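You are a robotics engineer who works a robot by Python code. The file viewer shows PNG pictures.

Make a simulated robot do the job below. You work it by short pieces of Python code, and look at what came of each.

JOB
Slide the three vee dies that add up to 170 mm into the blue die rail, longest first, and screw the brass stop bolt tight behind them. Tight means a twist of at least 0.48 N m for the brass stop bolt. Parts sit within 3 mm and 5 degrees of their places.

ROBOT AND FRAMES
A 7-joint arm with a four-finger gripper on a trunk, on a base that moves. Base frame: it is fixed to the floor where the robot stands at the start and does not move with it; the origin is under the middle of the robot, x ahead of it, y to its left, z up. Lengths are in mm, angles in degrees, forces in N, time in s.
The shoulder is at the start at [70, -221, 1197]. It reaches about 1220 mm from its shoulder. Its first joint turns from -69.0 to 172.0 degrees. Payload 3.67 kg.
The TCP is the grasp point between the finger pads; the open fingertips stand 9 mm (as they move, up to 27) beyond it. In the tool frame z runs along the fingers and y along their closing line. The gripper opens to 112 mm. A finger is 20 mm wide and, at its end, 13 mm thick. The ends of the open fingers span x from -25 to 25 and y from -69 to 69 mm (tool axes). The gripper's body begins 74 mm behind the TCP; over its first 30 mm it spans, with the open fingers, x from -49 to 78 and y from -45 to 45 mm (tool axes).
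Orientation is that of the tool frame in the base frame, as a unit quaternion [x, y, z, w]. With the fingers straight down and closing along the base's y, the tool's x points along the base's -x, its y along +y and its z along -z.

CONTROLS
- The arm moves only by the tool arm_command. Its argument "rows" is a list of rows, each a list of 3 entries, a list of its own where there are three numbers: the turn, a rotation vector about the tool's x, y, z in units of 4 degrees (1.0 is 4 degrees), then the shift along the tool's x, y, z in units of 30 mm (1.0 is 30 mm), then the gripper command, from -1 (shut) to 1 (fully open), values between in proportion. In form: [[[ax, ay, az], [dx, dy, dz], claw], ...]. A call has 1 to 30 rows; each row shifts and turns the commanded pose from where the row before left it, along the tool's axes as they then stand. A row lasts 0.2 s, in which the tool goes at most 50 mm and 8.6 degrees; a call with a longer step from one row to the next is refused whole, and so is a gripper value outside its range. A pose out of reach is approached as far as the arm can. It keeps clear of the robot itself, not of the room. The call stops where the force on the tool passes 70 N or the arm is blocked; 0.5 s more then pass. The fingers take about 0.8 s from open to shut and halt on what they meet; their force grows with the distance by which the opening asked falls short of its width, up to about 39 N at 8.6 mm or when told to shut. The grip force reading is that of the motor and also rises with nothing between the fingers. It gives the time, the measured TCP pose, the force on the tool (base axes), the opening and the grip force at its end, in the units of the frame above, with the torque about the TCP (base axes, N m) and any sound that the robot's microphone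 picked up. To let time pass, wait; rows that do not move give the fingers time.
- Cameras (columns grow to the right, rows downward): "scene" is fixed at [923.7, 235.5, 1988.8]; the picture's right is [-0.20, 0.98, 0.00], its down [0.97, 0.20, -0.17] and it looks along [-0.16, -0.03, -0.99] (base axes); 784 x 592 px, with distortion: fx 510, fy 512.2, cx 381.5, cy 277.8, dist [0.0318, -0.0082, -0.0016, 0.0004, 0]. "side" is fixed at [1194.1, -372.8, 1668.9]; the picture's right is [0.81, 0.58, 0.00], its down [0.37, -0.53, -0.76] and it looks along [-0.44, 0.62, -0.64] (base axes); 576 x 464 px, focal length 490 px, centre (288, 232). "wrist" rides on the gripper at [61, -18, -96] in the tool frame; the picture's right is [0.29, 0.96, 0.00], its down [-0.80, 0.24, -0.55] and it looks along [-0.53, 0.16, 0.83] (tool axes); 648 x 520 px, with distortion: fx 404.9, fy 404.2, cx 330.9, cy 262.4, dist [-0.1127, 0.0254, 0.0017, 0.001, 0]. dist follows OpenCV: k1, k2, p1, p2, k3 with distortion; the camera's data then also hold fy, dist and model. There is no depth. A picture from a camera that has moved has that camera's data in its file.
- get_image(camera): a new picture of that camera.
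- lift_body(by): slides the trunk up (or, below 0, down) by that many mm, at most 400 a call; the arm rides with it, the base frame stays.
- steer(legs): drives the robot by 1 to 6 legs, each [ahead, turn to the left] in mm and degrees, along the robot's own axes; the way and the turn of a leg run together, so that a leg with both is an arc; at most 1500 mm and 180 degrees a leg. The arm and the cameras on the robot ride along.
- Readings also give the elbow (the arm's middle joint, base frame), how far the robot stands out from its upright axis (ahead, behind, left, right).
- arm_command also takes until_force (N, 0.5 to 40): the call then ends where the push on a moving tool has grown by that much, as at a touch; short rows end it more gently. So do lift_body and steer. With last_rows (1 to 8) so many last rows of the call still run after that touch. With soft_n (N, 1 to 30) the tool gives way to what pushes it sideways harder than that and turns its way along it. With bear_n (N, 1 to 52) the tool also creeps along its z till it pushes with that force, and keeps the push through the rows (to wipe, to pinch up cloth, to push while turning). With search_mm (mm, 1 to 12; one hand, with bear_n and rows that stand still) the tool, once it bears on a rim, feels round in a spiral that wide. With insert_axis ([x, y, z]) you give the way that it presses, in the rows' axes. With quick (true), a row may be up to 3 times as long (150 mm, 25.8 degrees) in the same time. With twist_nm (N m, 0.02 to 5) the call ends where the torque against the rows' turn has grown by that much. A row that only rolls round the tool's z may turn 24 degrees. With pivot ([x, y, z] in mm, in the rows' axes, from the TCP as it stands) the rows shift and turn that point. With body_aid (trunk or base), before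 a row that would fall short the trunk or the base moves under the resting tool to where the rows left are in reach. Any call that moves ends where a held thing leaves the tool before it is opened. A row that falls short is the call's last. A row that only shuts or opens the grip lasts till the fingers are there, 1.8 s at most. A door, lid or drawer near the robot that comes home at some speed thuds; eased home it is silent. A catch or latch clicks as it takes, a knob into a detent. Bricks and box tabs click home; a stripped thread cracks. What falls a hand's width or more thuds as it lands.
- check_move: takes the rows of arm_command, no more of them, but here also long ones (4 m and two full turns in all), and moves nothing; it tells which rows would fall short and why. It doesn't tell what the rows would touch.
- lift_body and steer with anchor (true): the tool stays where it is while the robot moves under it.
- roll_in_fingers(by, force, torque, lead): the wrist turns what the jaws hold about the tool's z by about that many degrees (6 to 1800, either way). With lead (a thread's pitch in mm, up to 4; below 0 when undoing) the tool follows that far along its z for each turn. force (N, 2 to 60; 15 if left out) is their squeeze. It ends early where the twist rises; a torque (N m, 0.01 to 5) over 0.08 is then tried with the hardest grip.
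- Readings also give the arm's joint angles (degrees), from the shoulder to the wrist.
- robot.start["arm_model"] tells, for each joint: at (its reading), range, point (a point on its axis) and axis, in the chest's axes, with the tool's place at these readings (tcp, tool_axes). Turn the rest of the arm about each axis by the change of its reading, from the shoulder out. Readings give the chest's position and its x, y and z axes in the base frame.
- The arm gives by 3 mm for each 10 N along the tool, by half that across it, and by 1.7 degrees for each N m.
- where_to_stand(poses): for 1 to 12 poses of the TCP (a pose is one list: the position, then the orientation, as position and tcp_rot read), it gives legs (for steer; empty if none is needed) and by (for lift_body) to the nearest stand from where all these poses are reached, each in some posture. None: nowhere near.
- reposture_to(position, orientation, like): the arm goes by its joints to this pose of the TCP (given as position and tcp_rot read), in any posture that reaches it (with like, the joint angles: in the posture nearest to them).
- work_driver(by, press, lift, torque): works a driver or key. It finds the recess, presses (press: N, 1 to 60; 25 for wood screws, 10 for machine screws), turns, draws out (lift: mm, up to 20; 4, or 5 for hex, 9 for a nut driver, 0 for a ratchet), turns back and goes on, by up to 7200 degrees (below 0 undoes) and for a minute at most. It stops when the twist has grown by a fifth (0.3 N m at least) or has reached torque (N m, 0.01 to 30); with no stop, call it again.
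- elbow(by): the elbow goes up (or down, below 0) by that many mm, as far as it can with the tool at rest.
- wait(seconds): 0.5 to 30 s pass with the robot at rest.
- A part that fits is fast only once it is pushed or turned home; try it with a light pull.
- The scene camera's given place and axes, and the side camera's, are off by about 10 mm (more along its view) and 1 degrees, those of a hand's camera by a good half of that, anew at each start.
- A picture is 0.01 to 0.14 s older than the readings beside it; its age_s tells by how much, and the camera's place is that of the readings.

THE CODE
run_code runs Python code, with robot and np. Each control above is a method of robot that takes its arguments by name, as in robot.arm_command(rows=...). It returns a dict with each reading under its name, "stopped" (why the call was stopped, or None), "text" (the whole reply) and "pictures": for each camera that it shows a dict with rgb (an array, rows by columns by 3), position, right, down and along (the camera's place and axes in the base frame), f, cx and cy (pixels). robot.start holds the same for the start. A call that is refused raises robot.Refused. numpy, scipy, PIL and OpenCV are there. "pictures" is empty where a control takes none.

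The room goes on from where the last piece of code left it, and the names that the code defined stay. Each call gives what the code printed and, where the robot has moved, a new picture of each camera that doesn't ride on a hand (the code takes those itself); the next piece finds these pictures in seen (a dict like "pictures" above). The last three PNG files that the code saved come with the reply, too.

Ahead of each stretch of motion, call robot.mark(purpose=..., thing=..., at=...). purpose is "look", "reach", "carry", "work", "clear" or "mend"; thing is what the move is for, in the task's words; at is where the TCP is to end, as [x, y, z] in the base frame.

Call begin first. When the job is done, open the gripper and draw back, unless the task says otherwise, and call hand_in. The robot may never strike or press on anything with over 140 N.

Request:
begin()

```text
The code runs in /workdir/runs/start0.
clock: 0.0
position: [314.3, 307.5, 1157.8]
tcp_rot: [0.001, 1.0, -0.001, 0.0]
contact_force: [-0.1, -1.2, 0.5]
wrist_torque: [-0.01, 0.0, 0.01]
opening: 112.0
gripper_force: 0.1
joint angles: [119.9, -6.8, 94.2, 113.3, 117.7, 78.9, -61.4]
elbow: [511.7, -124.1, 1455.0]
trunk travel left (down, up): [-645.0, 195.0]
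robot x, y, heading: [-2.3, -0.6, -0.1]
stands out: [610.0, 280.0, 387.0, 300.0]
chest position: [0.8, 0.3, 1197.8]
chest axes: [[1.0, 0.0, -0.0002], [0.0, 1.0, 0.0], [0.0002, 0.0, 1.0]]
at 0 s; pictures: scene, side
```

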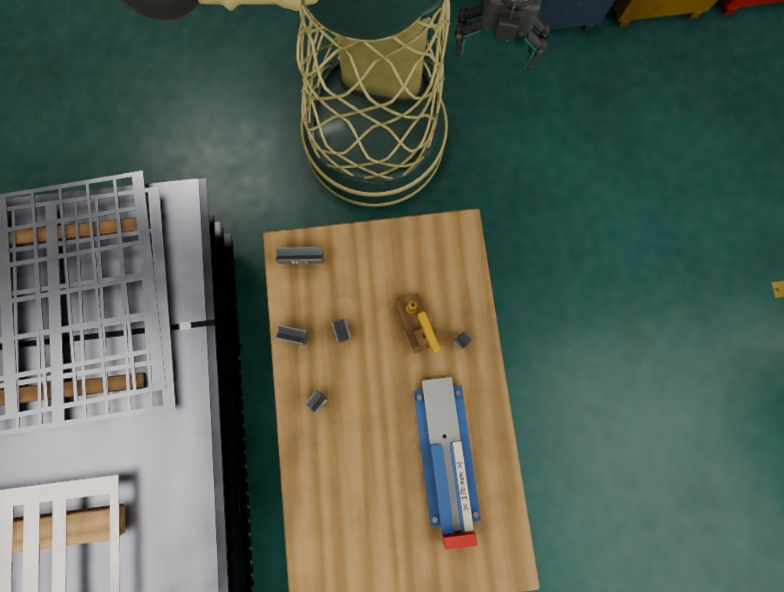

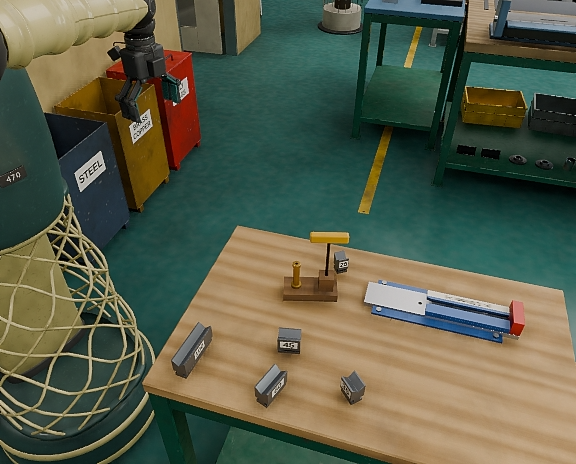

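```python
from PIL import Image
import cv2
print(robot.start.keys())
print(robot.start['arm_model'])
P=robot.start['pictures']
for k,v in P.items():
    print(k,{a:b for a,b in v.items() if a!='rgb'})
def crop(p,box,s,name):
    im=Image.fromarray(p['rgb'] if isinstance(p,dict) else p).crop(box)
    im=im.resize((int(im.width*s),int(im.height*s)),Image.BICUBIC); im.save(name)
crop(P['side'],(150,210,400,420),5,'a.png')
crop(P['scene'],(255,225,505,425),5,'b.png')
crop(P['side'],(340,250,550,370),6,'c.png')
```

```text
dict_keys(['stopped', 'text', 'clock', 'position', 'tcp_rot', 'contact_force', 'wrist_torque', 'opening', 'gripper_force', 'joint angles', 'elbow', 'trunk travel left (down, up)', 'robot x, y, heading', 'stands out', 'chest position', 'chest axes', 'pictures', 'arm_model'])
{'at': [119.95, -6.8, 94.2, 113.35, 117.69, 78.89, -61.39], 'range': [[-66.0, 170.0], [-23.0, 147.0], [-147.0, 147.0], [2.0, 144.0], [-164.0, 164.0], [-115.0, 115.0], [-172.0, 172.0]], 'point': [[69.8, -136.1, 0.1], [69.8, -221.4, 0.1], [204.0, -202.9, 77.4], [512.1, -123.6, 258.1], [467.0, 27.2, 245.2], [314.1, 308.6, 182.4], [314.1, 308.6, 127.4]], 'axis': [[0.0, -1.0, 0.0], [0.4993, 0.0, -0.8664], [0.8603, 0.1185, 0.4958], [-0.4905, -0.0727, 0.8684], [-0.4686, 0.8622, -0.1924], [-0.8785, -0.4777, -0.001], [0.0008, 0.0007, -1.0]], 'slides': [False, False, False, False, False, False, False], 'tcp': [314.2, 308.7, -39.1], 'tool_axes': [[-1.0, 0.0013, -0.0008], [0.0013, 1.0, 0.0007], [0.0008, 0.0007, -1.0]]}
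scene {'position': array([ 923.7,  235.5, 1988.8]), 'right': array([-0.2036,  0.9791,  0.    ]), 'down': array([ 0.9651,  0.2007, -0.168 ]), 'along': array([-0.1644, -0.0342, -0.9858]), 'f': 510.0, 'cx': 381.5, 'cy': 277.8, 'fy': 512.2, 'dist': array([ 0.0318, -0.0082, -0.0016,  0.0004,  0.    ]), 'model': 'radial', 'age_s': 0.05}
wrist {'position': array([ 252.8,  290.7, 1253.7]), 'right': array([-2.867e-01,  9.580e-01, -8.000e-04]), 'down': array([0.7967, 0.2389, 0.5553]), 'along': array([ 0.5322,  0.1586, -0.8316]), 'f': 404.9, 'cx': 330.9, 'cy': 262.4, 'fy': 404.2, 'dist': array([-0.1127,  0.0254,  0.0017,  0.001 ,  0.    ]), 'model': 'radial', 'age_s': 0.036}
side {'position': array([1194.1, -372.8, 1668.9]), 'right': array([0.8142, 0.5806, 0.    ]), 'down': array([ 0.3744, -0.5251, -0.7642]), 'along': array([-0.4437,  0.6222, -0.6449]), 'f': 489.7, 'cx': 288.0, 'cy': 232.0, 'age_s': 0.095}
at 0 s; pictures: a.png, b.png, c.png
```

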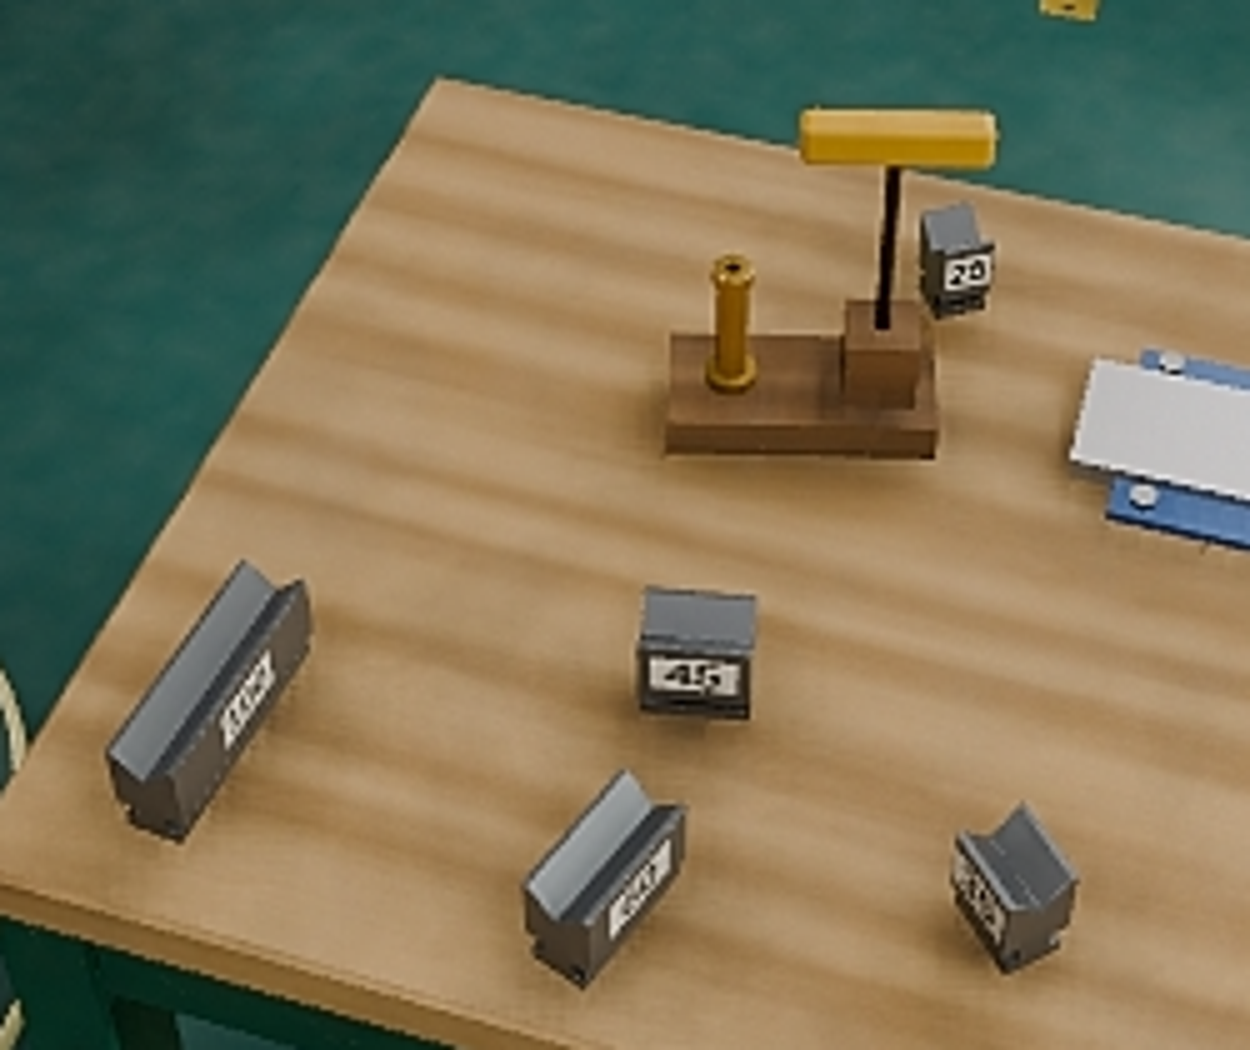

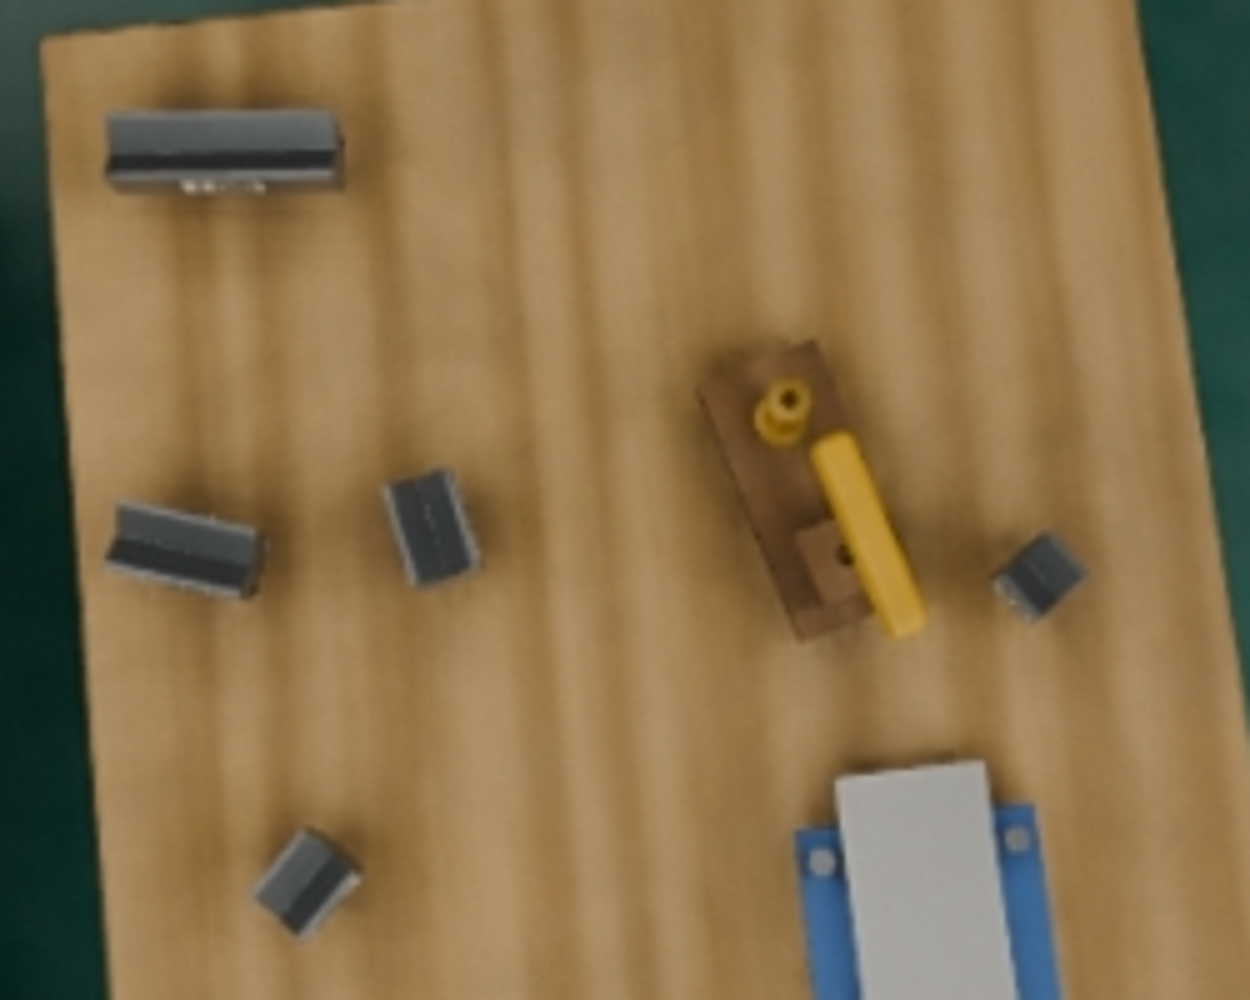

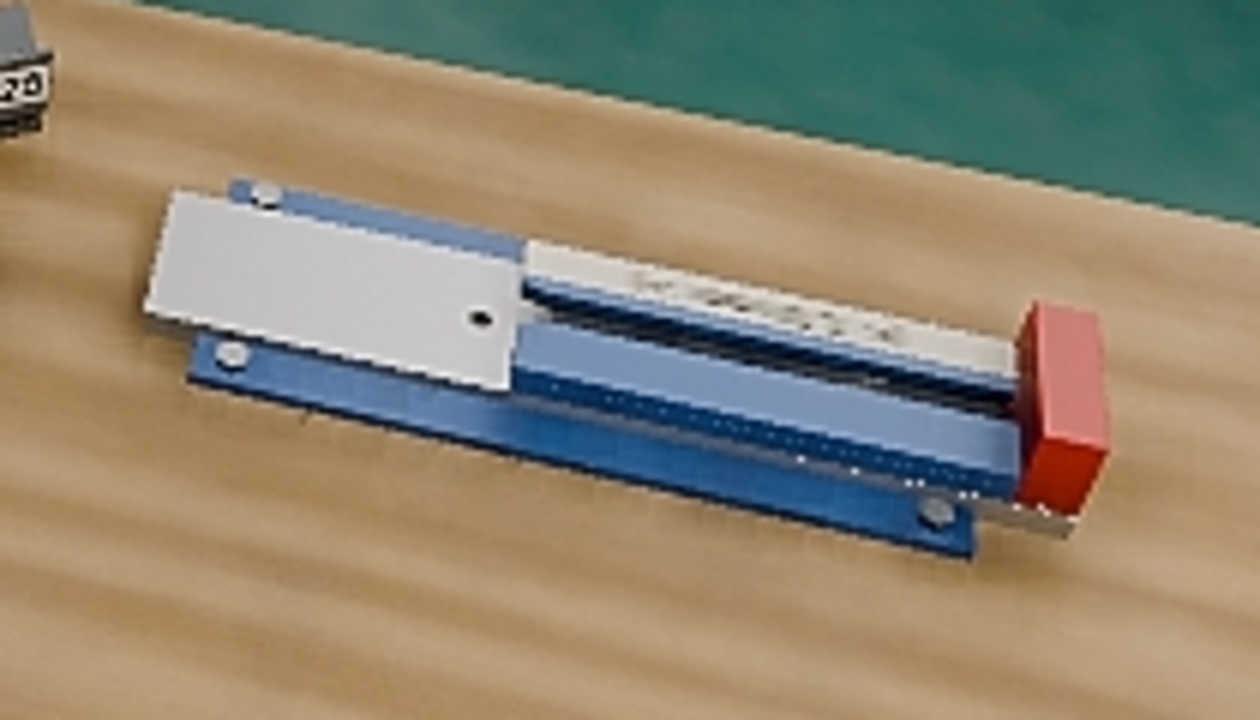

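```python
def pic(cam,n=1):
    ps=[robot.get_image(camera=cam)['pictures'][cam] for i in range(n)]
    p=dict(ps[-1]); 
    p['rgb']=np.clip(np.mean([q['rgb'].astype(float) for q in ps],0)+.5,0,255).astype(np.uint8)
    p['sd']=np.std([q['rgb'].astype(float) for q in ps],0).mean()
    return p
S0=pic('scene',6); D0=pic('side',6); W0=pic('wrist',6)
print(S0['sd'],D0['sd'],W0['sd'])
crop(W0,(0,0,648,520),2,'a.png')
crop(D0,(160,310,380,420),7,'b.png')
crop(S0,(390,360,510,560),6,'c.png')
```

```text
0.6617070630941929 0.6587500215828785 2.9391603845039156
at 0 s; pictures: a.png, b.png, c.png
```

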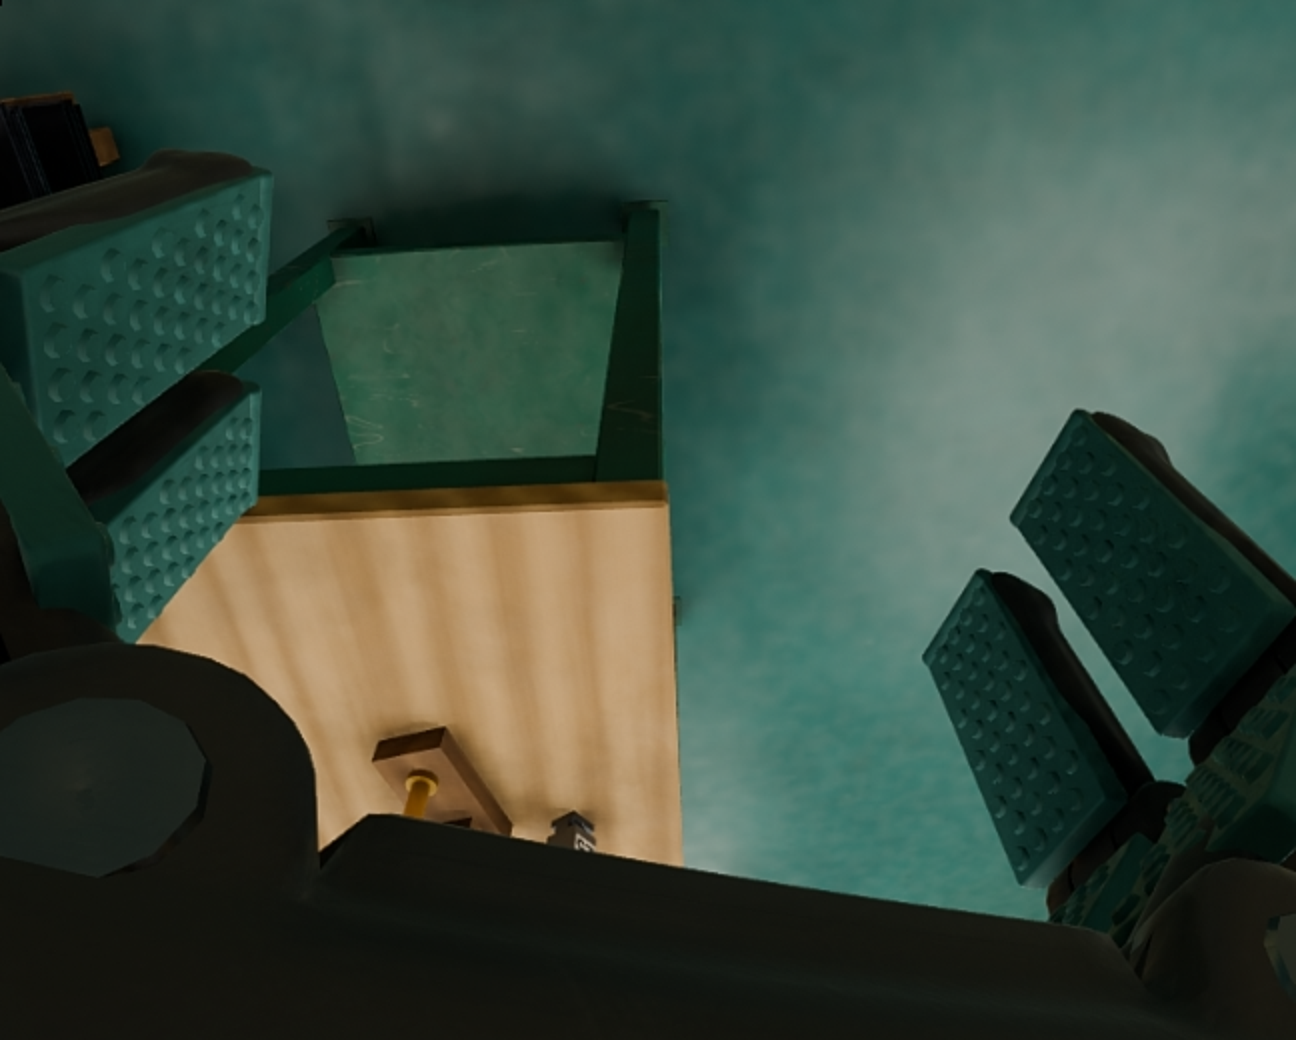

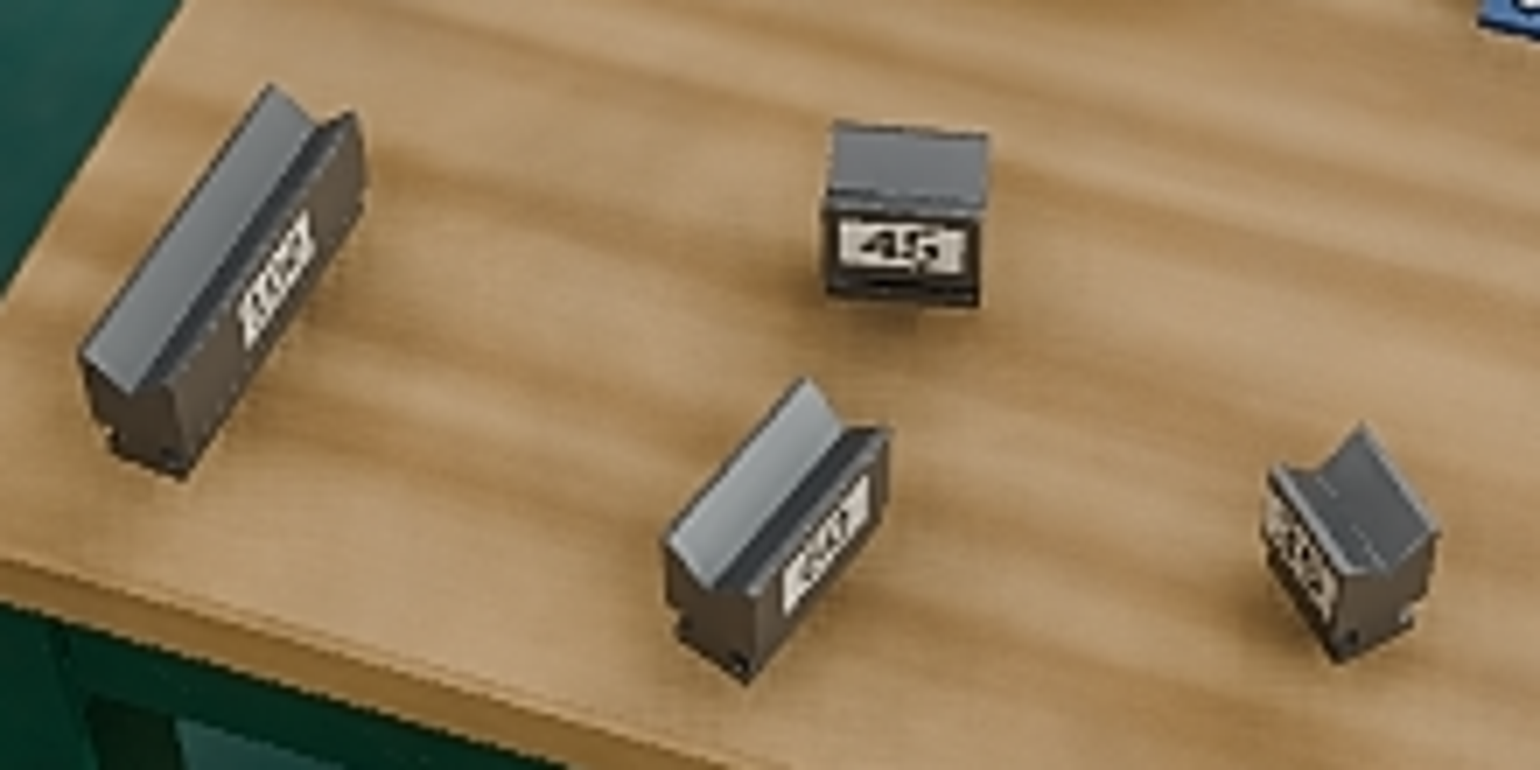

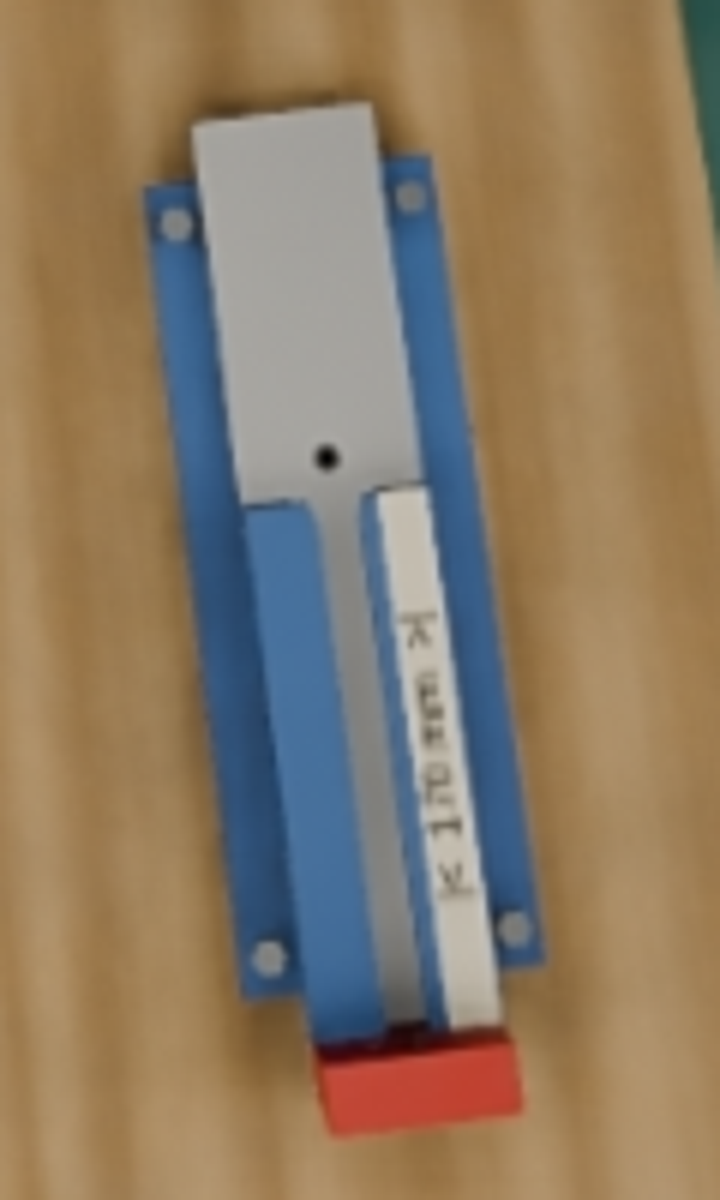

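```python
from scipy.spatial.transform import Rotation as Rot
from scipy.optimize import least_squares
np.set_printoptions(precision=2,suppress=True,linewidth=160)
def KD(p):
    K=np.array([[p['f'],0,p['cx']],[0,p.get('fy',p['f']),p['cy']],[0,0,1.]])
    return K,np.array(p.get('dist',np.zeros(5)),float)
def RM(p):
    R=np.array([p['right'],p['down'],p['along']],float).T
    u,s,vt=np.linalg.svd(R); return u@vt
def ray(p,uv):
    K,d=KD(p)
    n=cv2.undistortPointsIter(np.array(uv,float).reshape(1,1,2),K,d,None,None,(3,50,1e-9)).ravel()
    v=RM(p)@np.array([n[0],n[1],1]); return np.array(p['position'],float),v/np.linalg.norm(v)
def proj(p,X):
    K,d=KD(p); X=np.array(X,float); 
    c=(X.reshape(-1,3)-p['position'])@RM(p)
    r=cv2.projectPoints(c,np.zeros(3),np.zeros(3),K,d)[0].reshape(-1,2)
    return r[0] if X.ndim==1 else r
def onz(p,uv,z):
    o,v=ray(p,uv); return o+v*(z-o[2])/v[2]
def tri(obs):
    A=np.zeros((3,3));b=np.zeros(3);rs=[ray(p,uv) for p,uv in obs]
    for o,v in rs:
        M=np.eye(3)-np.outer(v,v);A+=M;b+=M@o
    X=np.linalg.solve(A,b)
    return X,[round(float(np.linalg.norm(np.cross(X-o,v))),1) for o,v in rs]
def cp(box,s,x,y): return np.array([box[0]+x/s-.5,box[1]+y/s-.5])
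sa=lambda x,y:cp((150,210),5,x,y); sb=lambda x,y:cp((255,225),5,x,y); sc=lambda x,y:cp((340,250),6,x,y)
wa=lambda x,y:cp((0,0),2,x,y); db=lambda x,y:cp((160,310),7,x,y); rc=lambda x,y:cp((390,360),6,x,y)
pts={
'plate NL':dict(S=rc(372,101),D=sc(175,189)),
'plate NR':dict(S=rc(192,125),D=sc(144,311)),
'hole':dict(S=rc(327,457),D=sc(481,318)),
'boltNL':dict(S=rc(411,195),D=sc(266,193)),
'boltNR':dict(S=rc(177,224),D=sc(232,351)),
'boltFR':dict(S=rc(269,958),D=sc(937,509)),
'red FR':dict(S=rc(331,1137),D=sc(1108,450)),
'red FL':dict(S=rc(524,1112),D=sc(1098,312)),
'stopbolt':dict(S=sb(789,399),D=sa(733,267)),
'blockNR':dict(S=sb(697,388),D=sa(667,423),W=wa(372,762)),
'blockNL':dict(S=sb(813,340),D=sa(671,334),W=wa(442,748)),
'blockFR':dict(S=sb(800,642),D=sa(938,428)),
'105a':dict(S=sb(107,115),D=db(80,352)),
'105b':dict(S=sb(333,110),D=db(272,85)),
'45a':dict(S=sb(447,467),D=db(836,121)),
'45b':dict(S=sb(481,568),D=db(990,134)),
'45c':dict(S=sb(415,590),D=db(985,211)),
'45d':dict(S=sb(381,488),D=db(824,200)),
'60a':dict(S=sb(120,503),D=db(664,540)),
'60b':dict(S=sb(262,530),D=db(803,377)),
}
C={'S':S0,'D':D0,'W':W0}
for k,o in pts.items():
    print(k,*tri([(C[c],uv) for c,uv in o.items()]))
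crop(S0,(250,195,500,245),5,'a.png')
crop(S0,(480,550,560,592),10,'b.png')
crop(D0,(130,210,576,464),3,'c.png')
```

```text
plate NL [901.98 382.66 857.8 ] [15.7, 15.7]
plate NR [923.24 320.12 859.08] [16.1, 16.1]
hole [1025.45  389.02  859.7 ] [16.5, 16.5]
boltNL [931.24 402.45 856.73] [16.1, 16.1]
boltNR [958.39 321.6  859.31] [16.1, 16.1]
boltFR [1189.71  399.5   860.63] [17.6, 17.6]
red FR [1229.68  424.22  896.4 ] [17.9, 17.9]
red FL [1209.33  484.88  896.67] [17.7, 17.7]
stopbolt [777.01 266.14 935.7 ] [14.1, 14.1]
blockNR [769.39 224.52 864.65] [17.5, 13.3, 6.5]
blockNL [737.99 271.74 863.28] [16.8, 13.6, 5.1]
blockFR [870.02 293.51 868.81] [15.3, 15.3]
105a [712.2  -50.5  896.73] [12.9, 12.9]
105b [689.45  46.22 894.95] [12.6, 12.6]
45a [830.77 129.45 896.92] [14.0, 14.0]
45b [868.82 152.64 895.23] [14.8, 14.8]
45c [883.92 127.53 898.38] [14.5, 14.5]
45d [845.42 103.95 899.04] [14.0, 14.0]
60a [874.53  -4.16 897.16] [13.7, 13.7]
60b [872.88  57.36 893.68] [14.0, 14.0]
at 0 s; pictures: a.png, b.png, c.png
```

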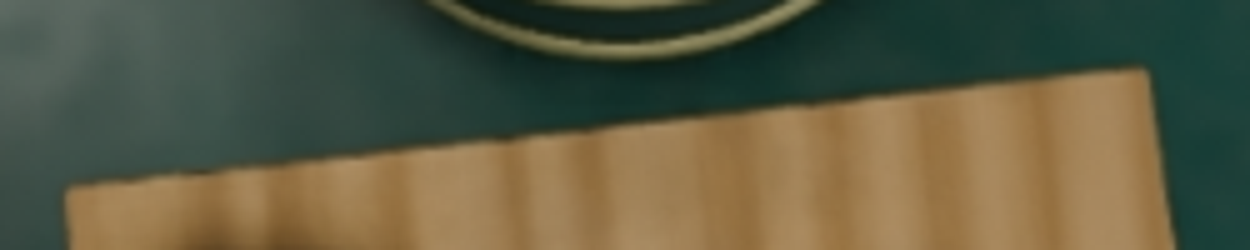

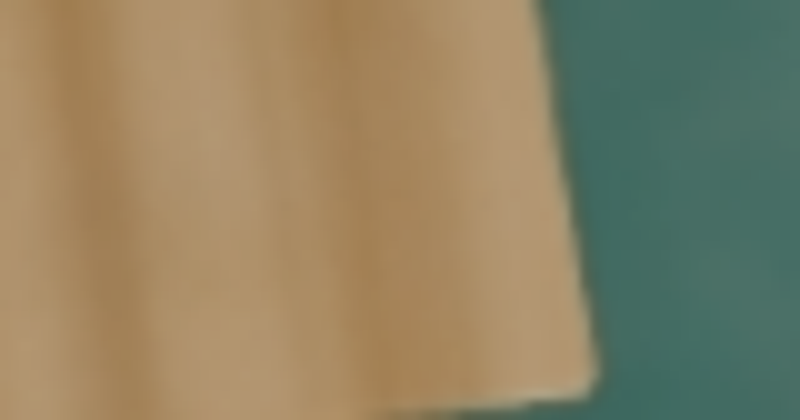

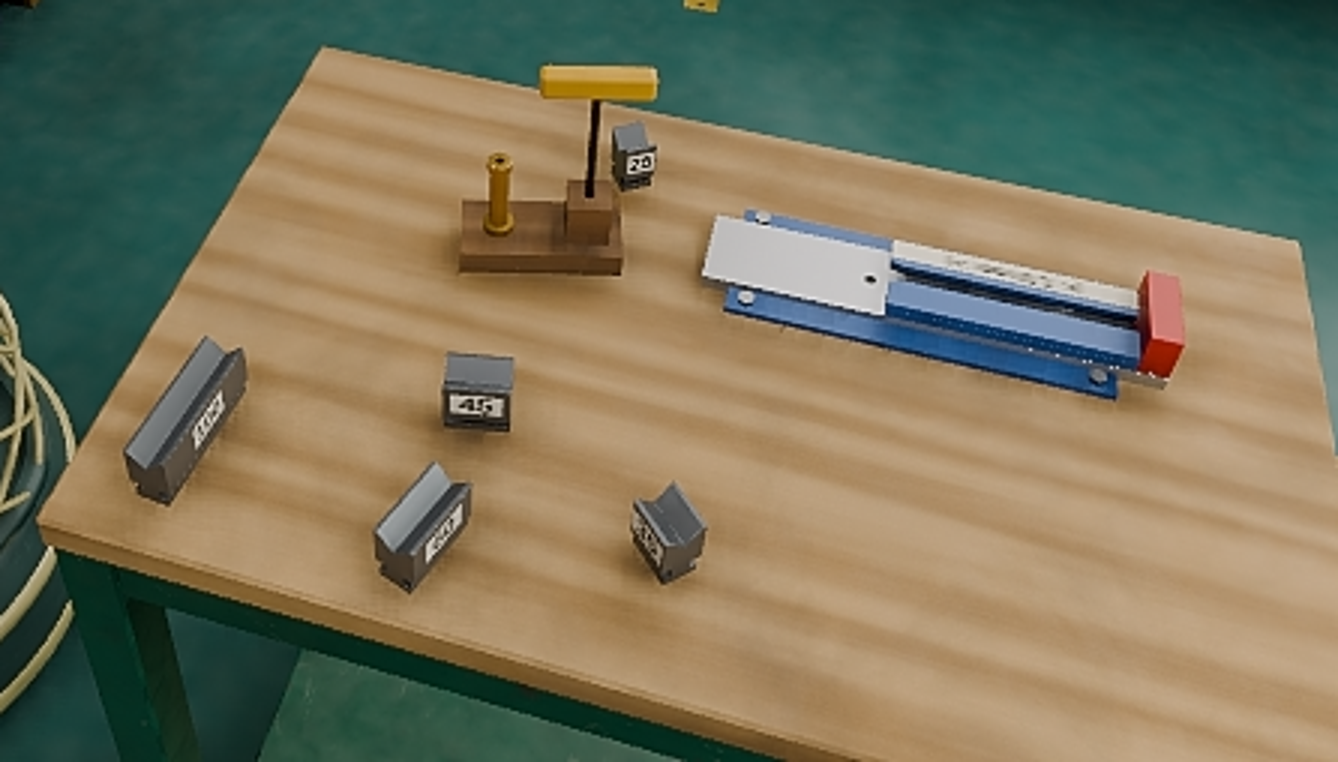

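```python
from PIL import ImageDraw
st=robot.start
def pose(r): return np.array(r['position'],float),Rot.from_quat(r['tcp_rot']).as_matrix()
p0,R0=pose(st)
def draw(p,box,s,name,marks=(),lines=(),gain=1.0,gam=1.0):
    a=p['rgb'].astype(float)/255
    a=(np.clip(a*gain,0,1)**gam*255).astype(np.uint8)
    im=Image.fromarray(a).crop(box); im=im.resize((int(im.width*s),int(im.height*s)),Image.BICUBIC)
    d=ImageDraw.Draw(im)
    T=lambda X:tuple((proj(p,X)+.5-np.array(box[:2]))*s)
    for X in marks:
        u,v=T(X); d.ellipse((u-3,v-3,u+3,v+3),outline=(255,0,255))
    for L in lines:
        d.line([T(X) for X in L],fill=(255,0,255),width=1)
    im.save(name)
tips=[p0+R0@np.array([x,y,9]) for x in(-25,-5,5,25) for y in (-56,56)]+[p0]
draw(S0,(440,0,570,90),9,'a.png',tips,gam=.6)
draw(D0,(100,20,200,130),9,'b.png',tips,gam=.6)
draw(W0,(0,0,648,520),2,'c.png',tips,gam=.6)
```

```text
at 0 s; pictures: a.png, b.png, c.png
```

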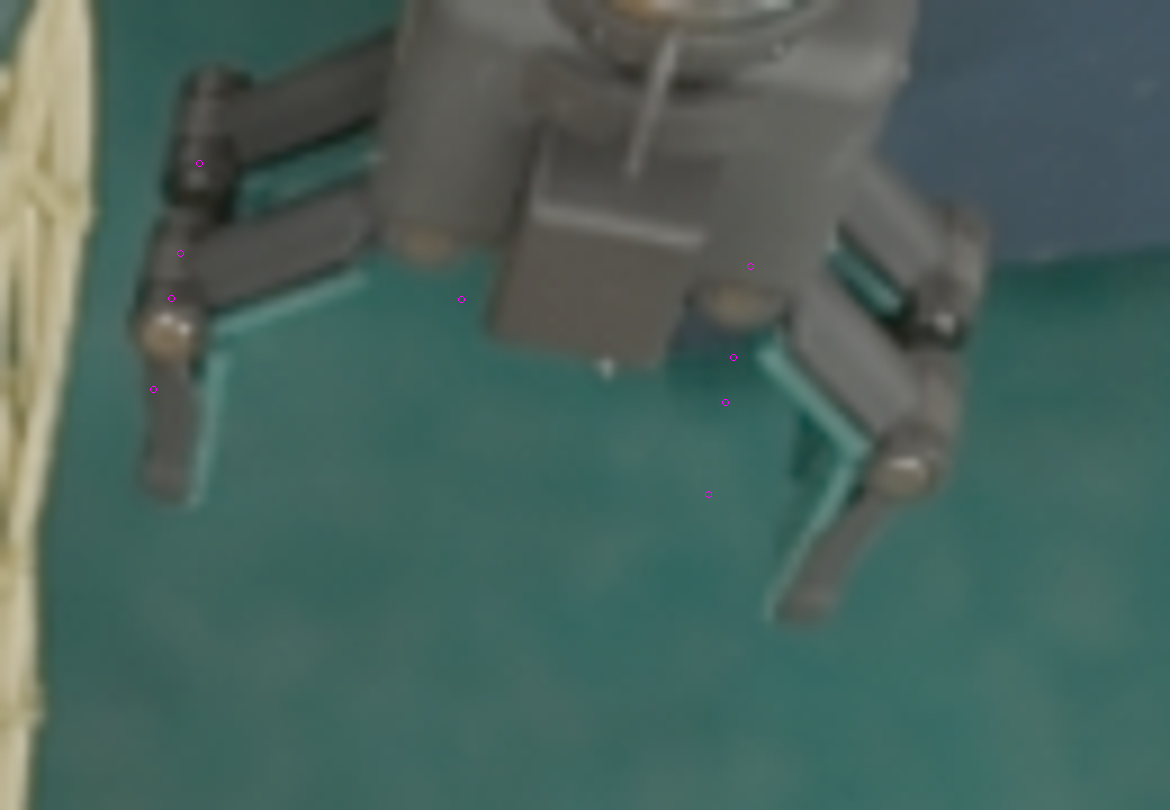

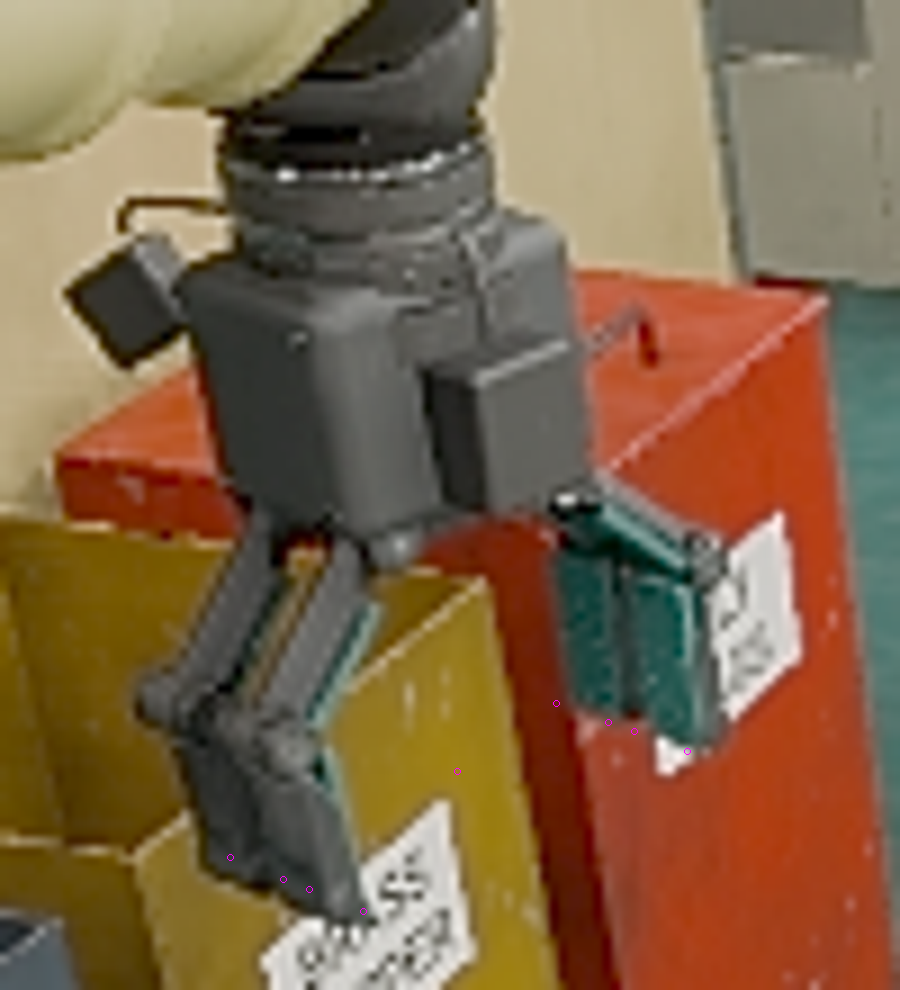

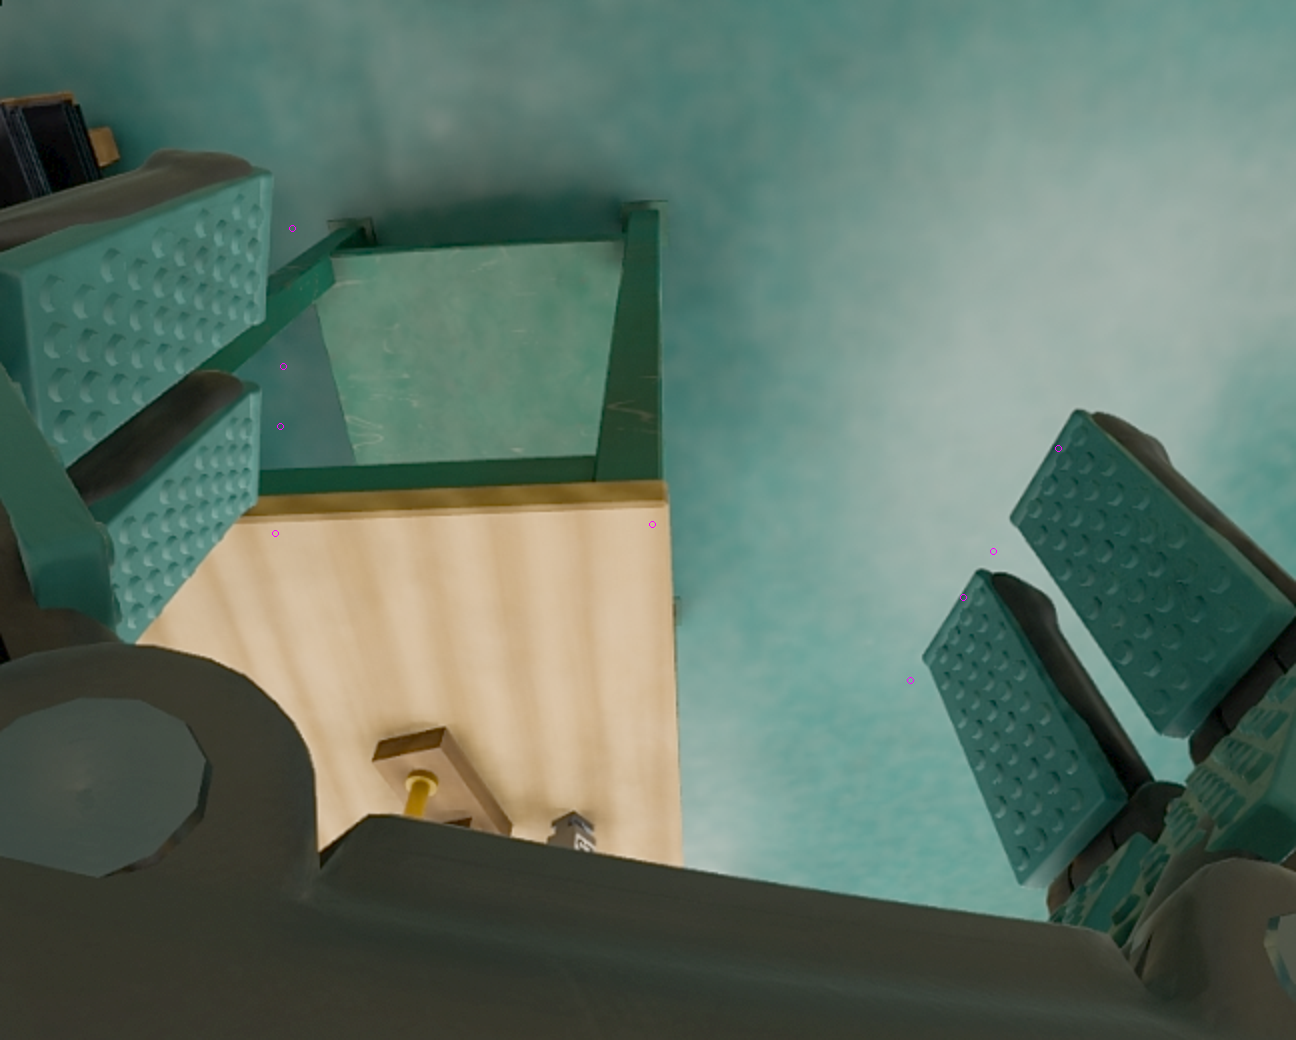

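```python
ga=lambda x,y:cp((440,0),9,x,y); gb=lambda x,y:cp((100,20),9,x,y)
ta=lambda x,y:cp((250,195),5,x,y); tb=lambda x,y:cp((480,550),10,x,y); tc=lambda x,y:cp((130,210),3,x,y)
views={'S':(S0,'scene',None),'D':(D0,'side',None),'W':(W0,'wrist',(p0,R0))}
pts['tabNL']=dict(S=ta(1147,67),D=sa(438,77),W=wa(668,503))
pts['tabNR']=dict(S=ta(65,188),D=tc(37,521))
pts['tabFL']=dict(S=tb(600,395),D=tc(1298,241))
pts['blockFL']=dict(D=sa(933,338),W=wa(513,826)) if False else pts.get('blockFL',None)
pts.pop('blockFL')
pts['105c']=dict(S=sb(104,176),D=db(172,388)); pts['105d']=dict(S=sb(333,173),D=db(356,112))
pts['35a']=dict(S=sb(306,825),D=db(1362,423)); pts['35b']=dict(S=sb(356,872),D=db(1442,535)); pts['35c']=dict(S=sb(301,938),D=db(1341,573)); pts['35d']=dict(S=sb(251,892),D=db(1268,469))
zg={'table':['tabNL','tabNR','tabFL'],'plate':['plate NL','plate NR','hole'],'bolts':['boltNL','boltNR','boltFR'],'red':['red FR','red FL'],
 'block':['blockNR','blockNL','blockFR'],'die':['105a','105b','105c','105d','45a','45b','45c','45d','60a','60b','35a','35b','35c','35d']}
# gripper observations: (view, pose, (xi, ysign), uv)
gobs=[('W',(p0,R0),(2,-1),wa(272,173)),('W',(p0,R0),(1,-1),wa(265,320)),('W',(p0,R0),(-1,-1),wa(261,385)),('W',(p0,R0),(-2,-1),wa(257,503)),
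('W',(p0,R0),(2,1),wa(1076,408)),('W',(p0,R0),(1,1),wa(1010,519)),('W',(p0,R0),(-1,1),wa(978,569)),('W',(p0,R0),(-2,1),wa(922,658)),
('S',(p0,R0),(-2,-1),ga(203,505)),('S',(p0,R0),(-2,1),ga(767,618)),('D',(p0,R0),(-2,-1),gb(372,917)),('D',(p0,R0),(-2,1),gb(697,752)),('D',(p0,R0),(2,1),gb(572,703))]
dists=[]
def corr(p,c):
    q=dict(p); R=RM(p); q['position']=np.array(p['position'])+R@c[:3]
    R2=R@Rot.from_rotvec(np.radians(c[3:6])).as_matrix()
    q['right'],q['down'],q['along']=R2.T; return q
CAL={'scene':np.zeros(6),'side':np.zeros(6),'wrist':np.zeros(6)}
X={}
extra=lambda X,Z:[]
def BA(verbose=True):
    global X,Z,G
    names=list(pts); 
    X0=[X[n] if n in X else (tri([(corr(views[c][0],CAL[views[c][1]]),uv) for c,uv in pts[n].items()])[0] if len(pts[n])>1 else [onz(corr(views[c][0],CAL[views[c][1]]),uv,860) for c,uv in pts[n].items()][0]) for n in names]
    zn=list(zg)
    x0=np.concatenate([CAL['scene'],CAL['side'],CAL['wrist'],[25,5,56,9],[X0[names.index(zg[g][0])][2] for g in zn],np.ravel(X0)])
    def un(x):
        cal={'scene':x[:6],'side':x[6:12],'wrist':x[12:18]}; g=x[18:22]; z=dict(zip(zn,x[22:22+len(zn)])); XX=dict(zip(names,x[22+len(zn):].reshape(-1,3)))
        return cal,g,z,XX
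    def f(x,lab=False):
        cal,g,z,XX=un(x); V={k:corr(v[0],cal[v[1]]) for k,v in views.items()}; r=[];L=[]
        for c in V:
            ns=[n for n in names if c in pts[n]]
            if not ns: continue
            e=(proj(V[c],np.array([XX[n] for n in ns]))-np.array([pts[n][c] for n in ns]))/(.5 if views[c][1]!='wrist' else .8)
            r+=list(e.ravel()); L+=[(n,c) for n in ns for _ in(0,1)]
        for c,(pp,RR),(xi,ys),uv in gobs:
            q=pp+RR@np.array([np.sign(xi)*(g[0] if abs(xi)==2 else g[1]),ys*g[2],g[3]])
            r+=list((proj(V[c],q)-uv)/.8); L+=[('grip',c,xi,ys)]*2
        r+=list((g-[25,5,56.3,9])/[.6,.8,.6,.7]); L+=['g']*4
        for k,s in(('scene',1),('side',1),('wrist',.55)): r+=list(cal[k]/(np.array([7,7,12,.8,.8,.8])*s)); L+=[k]*6
        for k in zn:
            for n in zg[k]: r.append((XX[n][2]-z[k])/.2); L.append(('z',n))
        for a,b,d in dists: r.append((np.linalg.norm(XX[a]-XX[b])-d)/.4); L.append(('d',a,b))
        e=list(extra(XX,z)); r+=e; L+=['extra']*len(e)
        return (np.array(r),L) if lab else np.array(r)
    s=least_squares(f,x0,loss='soft_l1',f_scale=2,x_scale='jac',max_nfev=40)
    cal,G,Z,X=un(s.x); CAL.update(cal)
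    r,L=f(s.x,True)
    if verbose:
        print('rms',np.sqrt(np.mean(r**2)),[(L[i],round(r[i],1)) for i in np.argsort(-abs(r))[:6]])
        print(CAL,G,{k:round(v,1) for k,v in Z.items()})
        cov=np.linalg.pinv(s.jac.T@s.jac); sd=np.sqrt(np.diag(cov)); print('sd',sd[:22+len(zn)+3])
BA()
for k,v in X.items(): print(k,v)
d=lambda a,b:round(float(np.linalg.norm(X[a]-X[b])),1)
print(d('105a','105b'),d('105c','105d'),d('105a','105c'),d('45a','45b'),d('45c','45d'),d('45a','45d'),d('60a','60b'),d('35a','35b'),d('35b','35c'),d('35c','35d'),d('35a','35d'))
```

```text
rms 3.769675217713722 [(('35b', 'D'), np.float64(-22.3)), (('35b', 'S'), np.float64(21.9)), (('35a', 'D'), np.float64(-21.0)), (('35d', 'D'), np.float64(19.8)), (('35c', 'D'), np.float64(18.0)), (('35d', 'S'), np.float64(-17.6))]
{'scene': array([-1.56, -7.33,  7.94,  0.92, -0.3 , -0.58]), 'side': array([ 2.16, -1.83, -7.5 , -0.04, -0.04, -0.4 ]), 'wrist': array([ 0.11,  5.92,  5.02,  0.35, -0.04,  0.14])} [25.13  5.06 56.54  9.06] {'table': np.float64(845.8), 'plate': np.float64(859.9), 'bolts': np.float64(859.5), 'red': np.float64(896.6), 'block': np.float64(868.5), 'die': np.float64(894.6)}
sd [4.62 5.84 6.86 0.32 0.24 0.23 4.64 4.62 8.63 0.22 0.21 0.2  0.62 0.68 1.14 0.25 0.24 0.1  0.24 0.14 0.47 0.69 3.09 3.31 3.36 3.48 3.08 2.92 4.25 2.69 3.31]
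plate NL [890.04 377.22 859.86]
plate NR [911.59 315.55 859.86]
hole [1013.32  384.9   859.87]
boltNL [919.24 396.81 859.48]
boltNR [946.69 317.41 859.49]
boltFR [1177.59  396.58  859.49]
red FR [1217.34  420.86  896.62]
red FL [1196.53  481.19  896.63]
stopbolt [766.12 260.82 937.63]
blockNR [759.67 221.6  868.51]
blockNL [728.14 267.95 868.5 ]
blockFR [858.33 289.09 868.52]
105a [701.42 -56.05 894.58]
105b [678.69  40.75 894.58]
45a [819.62 125.52 894.6 ]
45b [858.03 148.59 894.58]
45c [872.77 124.26 894.61]
45d [834.05 100.5  894.62]
60a [864.41  -8.23 894.58]
60b [863.05  52.88 894.56]
tabNL [500.67 367.8  845.83]
tabNR [ 663.83 -106.96  845.84]
tabFL [1261.28  629.37  845.82]
105c [728.92 -49.93 894.58]
105d [705.65  47.47 894.59]
35a [977.37 113.74 894.64]
35b [1013.1   129.59  894.53]
35c [1022.02   96.32  894.54]
35d [990.79  83.56 894.65]
99.4 100.1 28.2 44.8 45.4 28.9 61.1 39.1 34.4 33.7 33.0
at 0 s; pictures: none, as the robot has not moved
```

```python
pts['35a']['D']=db(1268,469);pts['35b']['D']=db(1362,423);pts['35c']['D']=db(1442,535);pts['35d']['D']=db(1341,573)
BA()
for k,v in X.items(): print(k,v)
d=lambda a,b:round(float(np.linalg.norm(X[a]-X[b])),1)
print(d('105a','105b'),d('105c','105d'),d('105a','105c'),d('45a','45b'),d('45c','45d'),d('45a','45d'),d('60a','60b'),d('35a','35b'),d('35b','35c'),d('35c','35d'),d('35a','35d'))
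V=lambda k:corr(views[k][0],CAL[views[k][1]])
crop(S0,(445,322,481,358),24,'a.png'); crop(D0,(324,244,360,280),24,'b.png')
# rectify label of the long die
def rect(p,o,u,v,w,h,s):
    U,Vv=np.meshgrid(np.arange(int(w*s))/s,np.arange(int(h*s))/s)
    Q=np.array(o)+U[...,None]*np.array(u)+Vv[...,None]*np.array(v)
    uv=proj(p,Q.reshape(-1,3)).reshape(U.shape+(2,)).astype(np.float32)
    return cv2.remap(p['rgb'],uv[...,0],uv[...,1],cv2.INTER_CUBIC)
nz=lambda v:np.array(v,float)/np.linalg.norm(v)
Image.fromarray(rect(V('D'),X['105c'],nz(X['105d']-X['105c']),[0,0,-1],100,55,6)).save('c.png')
```

```text
rms 0.43176026922124655 [(('35c', 'S'), np.float64(1.5)), ('wrist', np.float64(1.5)), (('45d', 'D'), np.float64(1.4)), ('scene', np.float64(-1.3)), (('45c', 'D'), np.float64(1.2)), (('60b', 'S'), np.float64(-1.2))]
{'scene': array([ 0.33, -8.77,  5.58,  0.8 , -0.39, -0.67]), 'side': array([ 0.35, -0.77, -8.67,  0.02,  0.09, -0.52]), 'wrist': array([ 0.04,  5.68,  5.  ,  0.24, -0.01,  0.13])} [25.14  5.06 56.53  9.06] {'table': np.float64(846.1), 'plate': np.float64(860.2), 'bolts': np.float64(859.8), 'red': np.float64(896.9), 'block': np.float64(868.8), 'die': np.float64(894.3)}
sd [4.55 5.93 6.78 0.32 0.24 0.22 4.54 4.44 8.58 0.21 0.2  0.19 0.62 0.66 1.14 0.24 0.24 0.1  0.24 0.14 0.47 0.69 3.07 3.28 3.33 3.41 3.06 2.91 4.22 2.66 3.28]
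plate NL [891.04 378.2  860.18]
plate NR [912.69 316.41 860.18]
hole [1014.49  386.14  860.19]
boltNL [920.24 397.89 859.79]
boltNR [947.83 318.34 859.8 ]
boltFR [1179.09  398.2   859.81]
red FR [1218.86  422.67  896.93]
red FL [1197.94  483.15  896.94]
stopbolt [766.86 261.38 937.65]
blockNR [760.74 221.97 868.8 ]
blockNL [729.13 268.37 868.79]
blockFR [859.37 289.8  868.81]
105a [702.61 -56.17 894.28]
105b [679.73  40.78 894.29]
45a [820.64 125.9  894.31]
45b [859.06 149.08 894.29]
45c [873.86 124.68 894.31]
45d [835.13 100.8  894.32]
60a [865.62  -8.12 894.28]
60b [864.22  53.11 894.26]
tabNL [501.41 368.11 846.13]
tabNR [ 665.46 -107.13  846.15]
tabFL [1262.82  631.87  846.14]
105c [730.11 -50.03 894.29]
105d [706.69  47.54 894.3 ]
35a [979.53 101.59 894.27]
35b [992.99 127.35 894.3 ]
35c [1025.28  110.9   894.27]
35d [1010.59   86.02  894.28]
99.6 100.3 28.2 44.9 45.5 29.0 61.2 29.1 36.2 28.9 34.7
at 0 s; pictures: a.png, b.png, c.png
```

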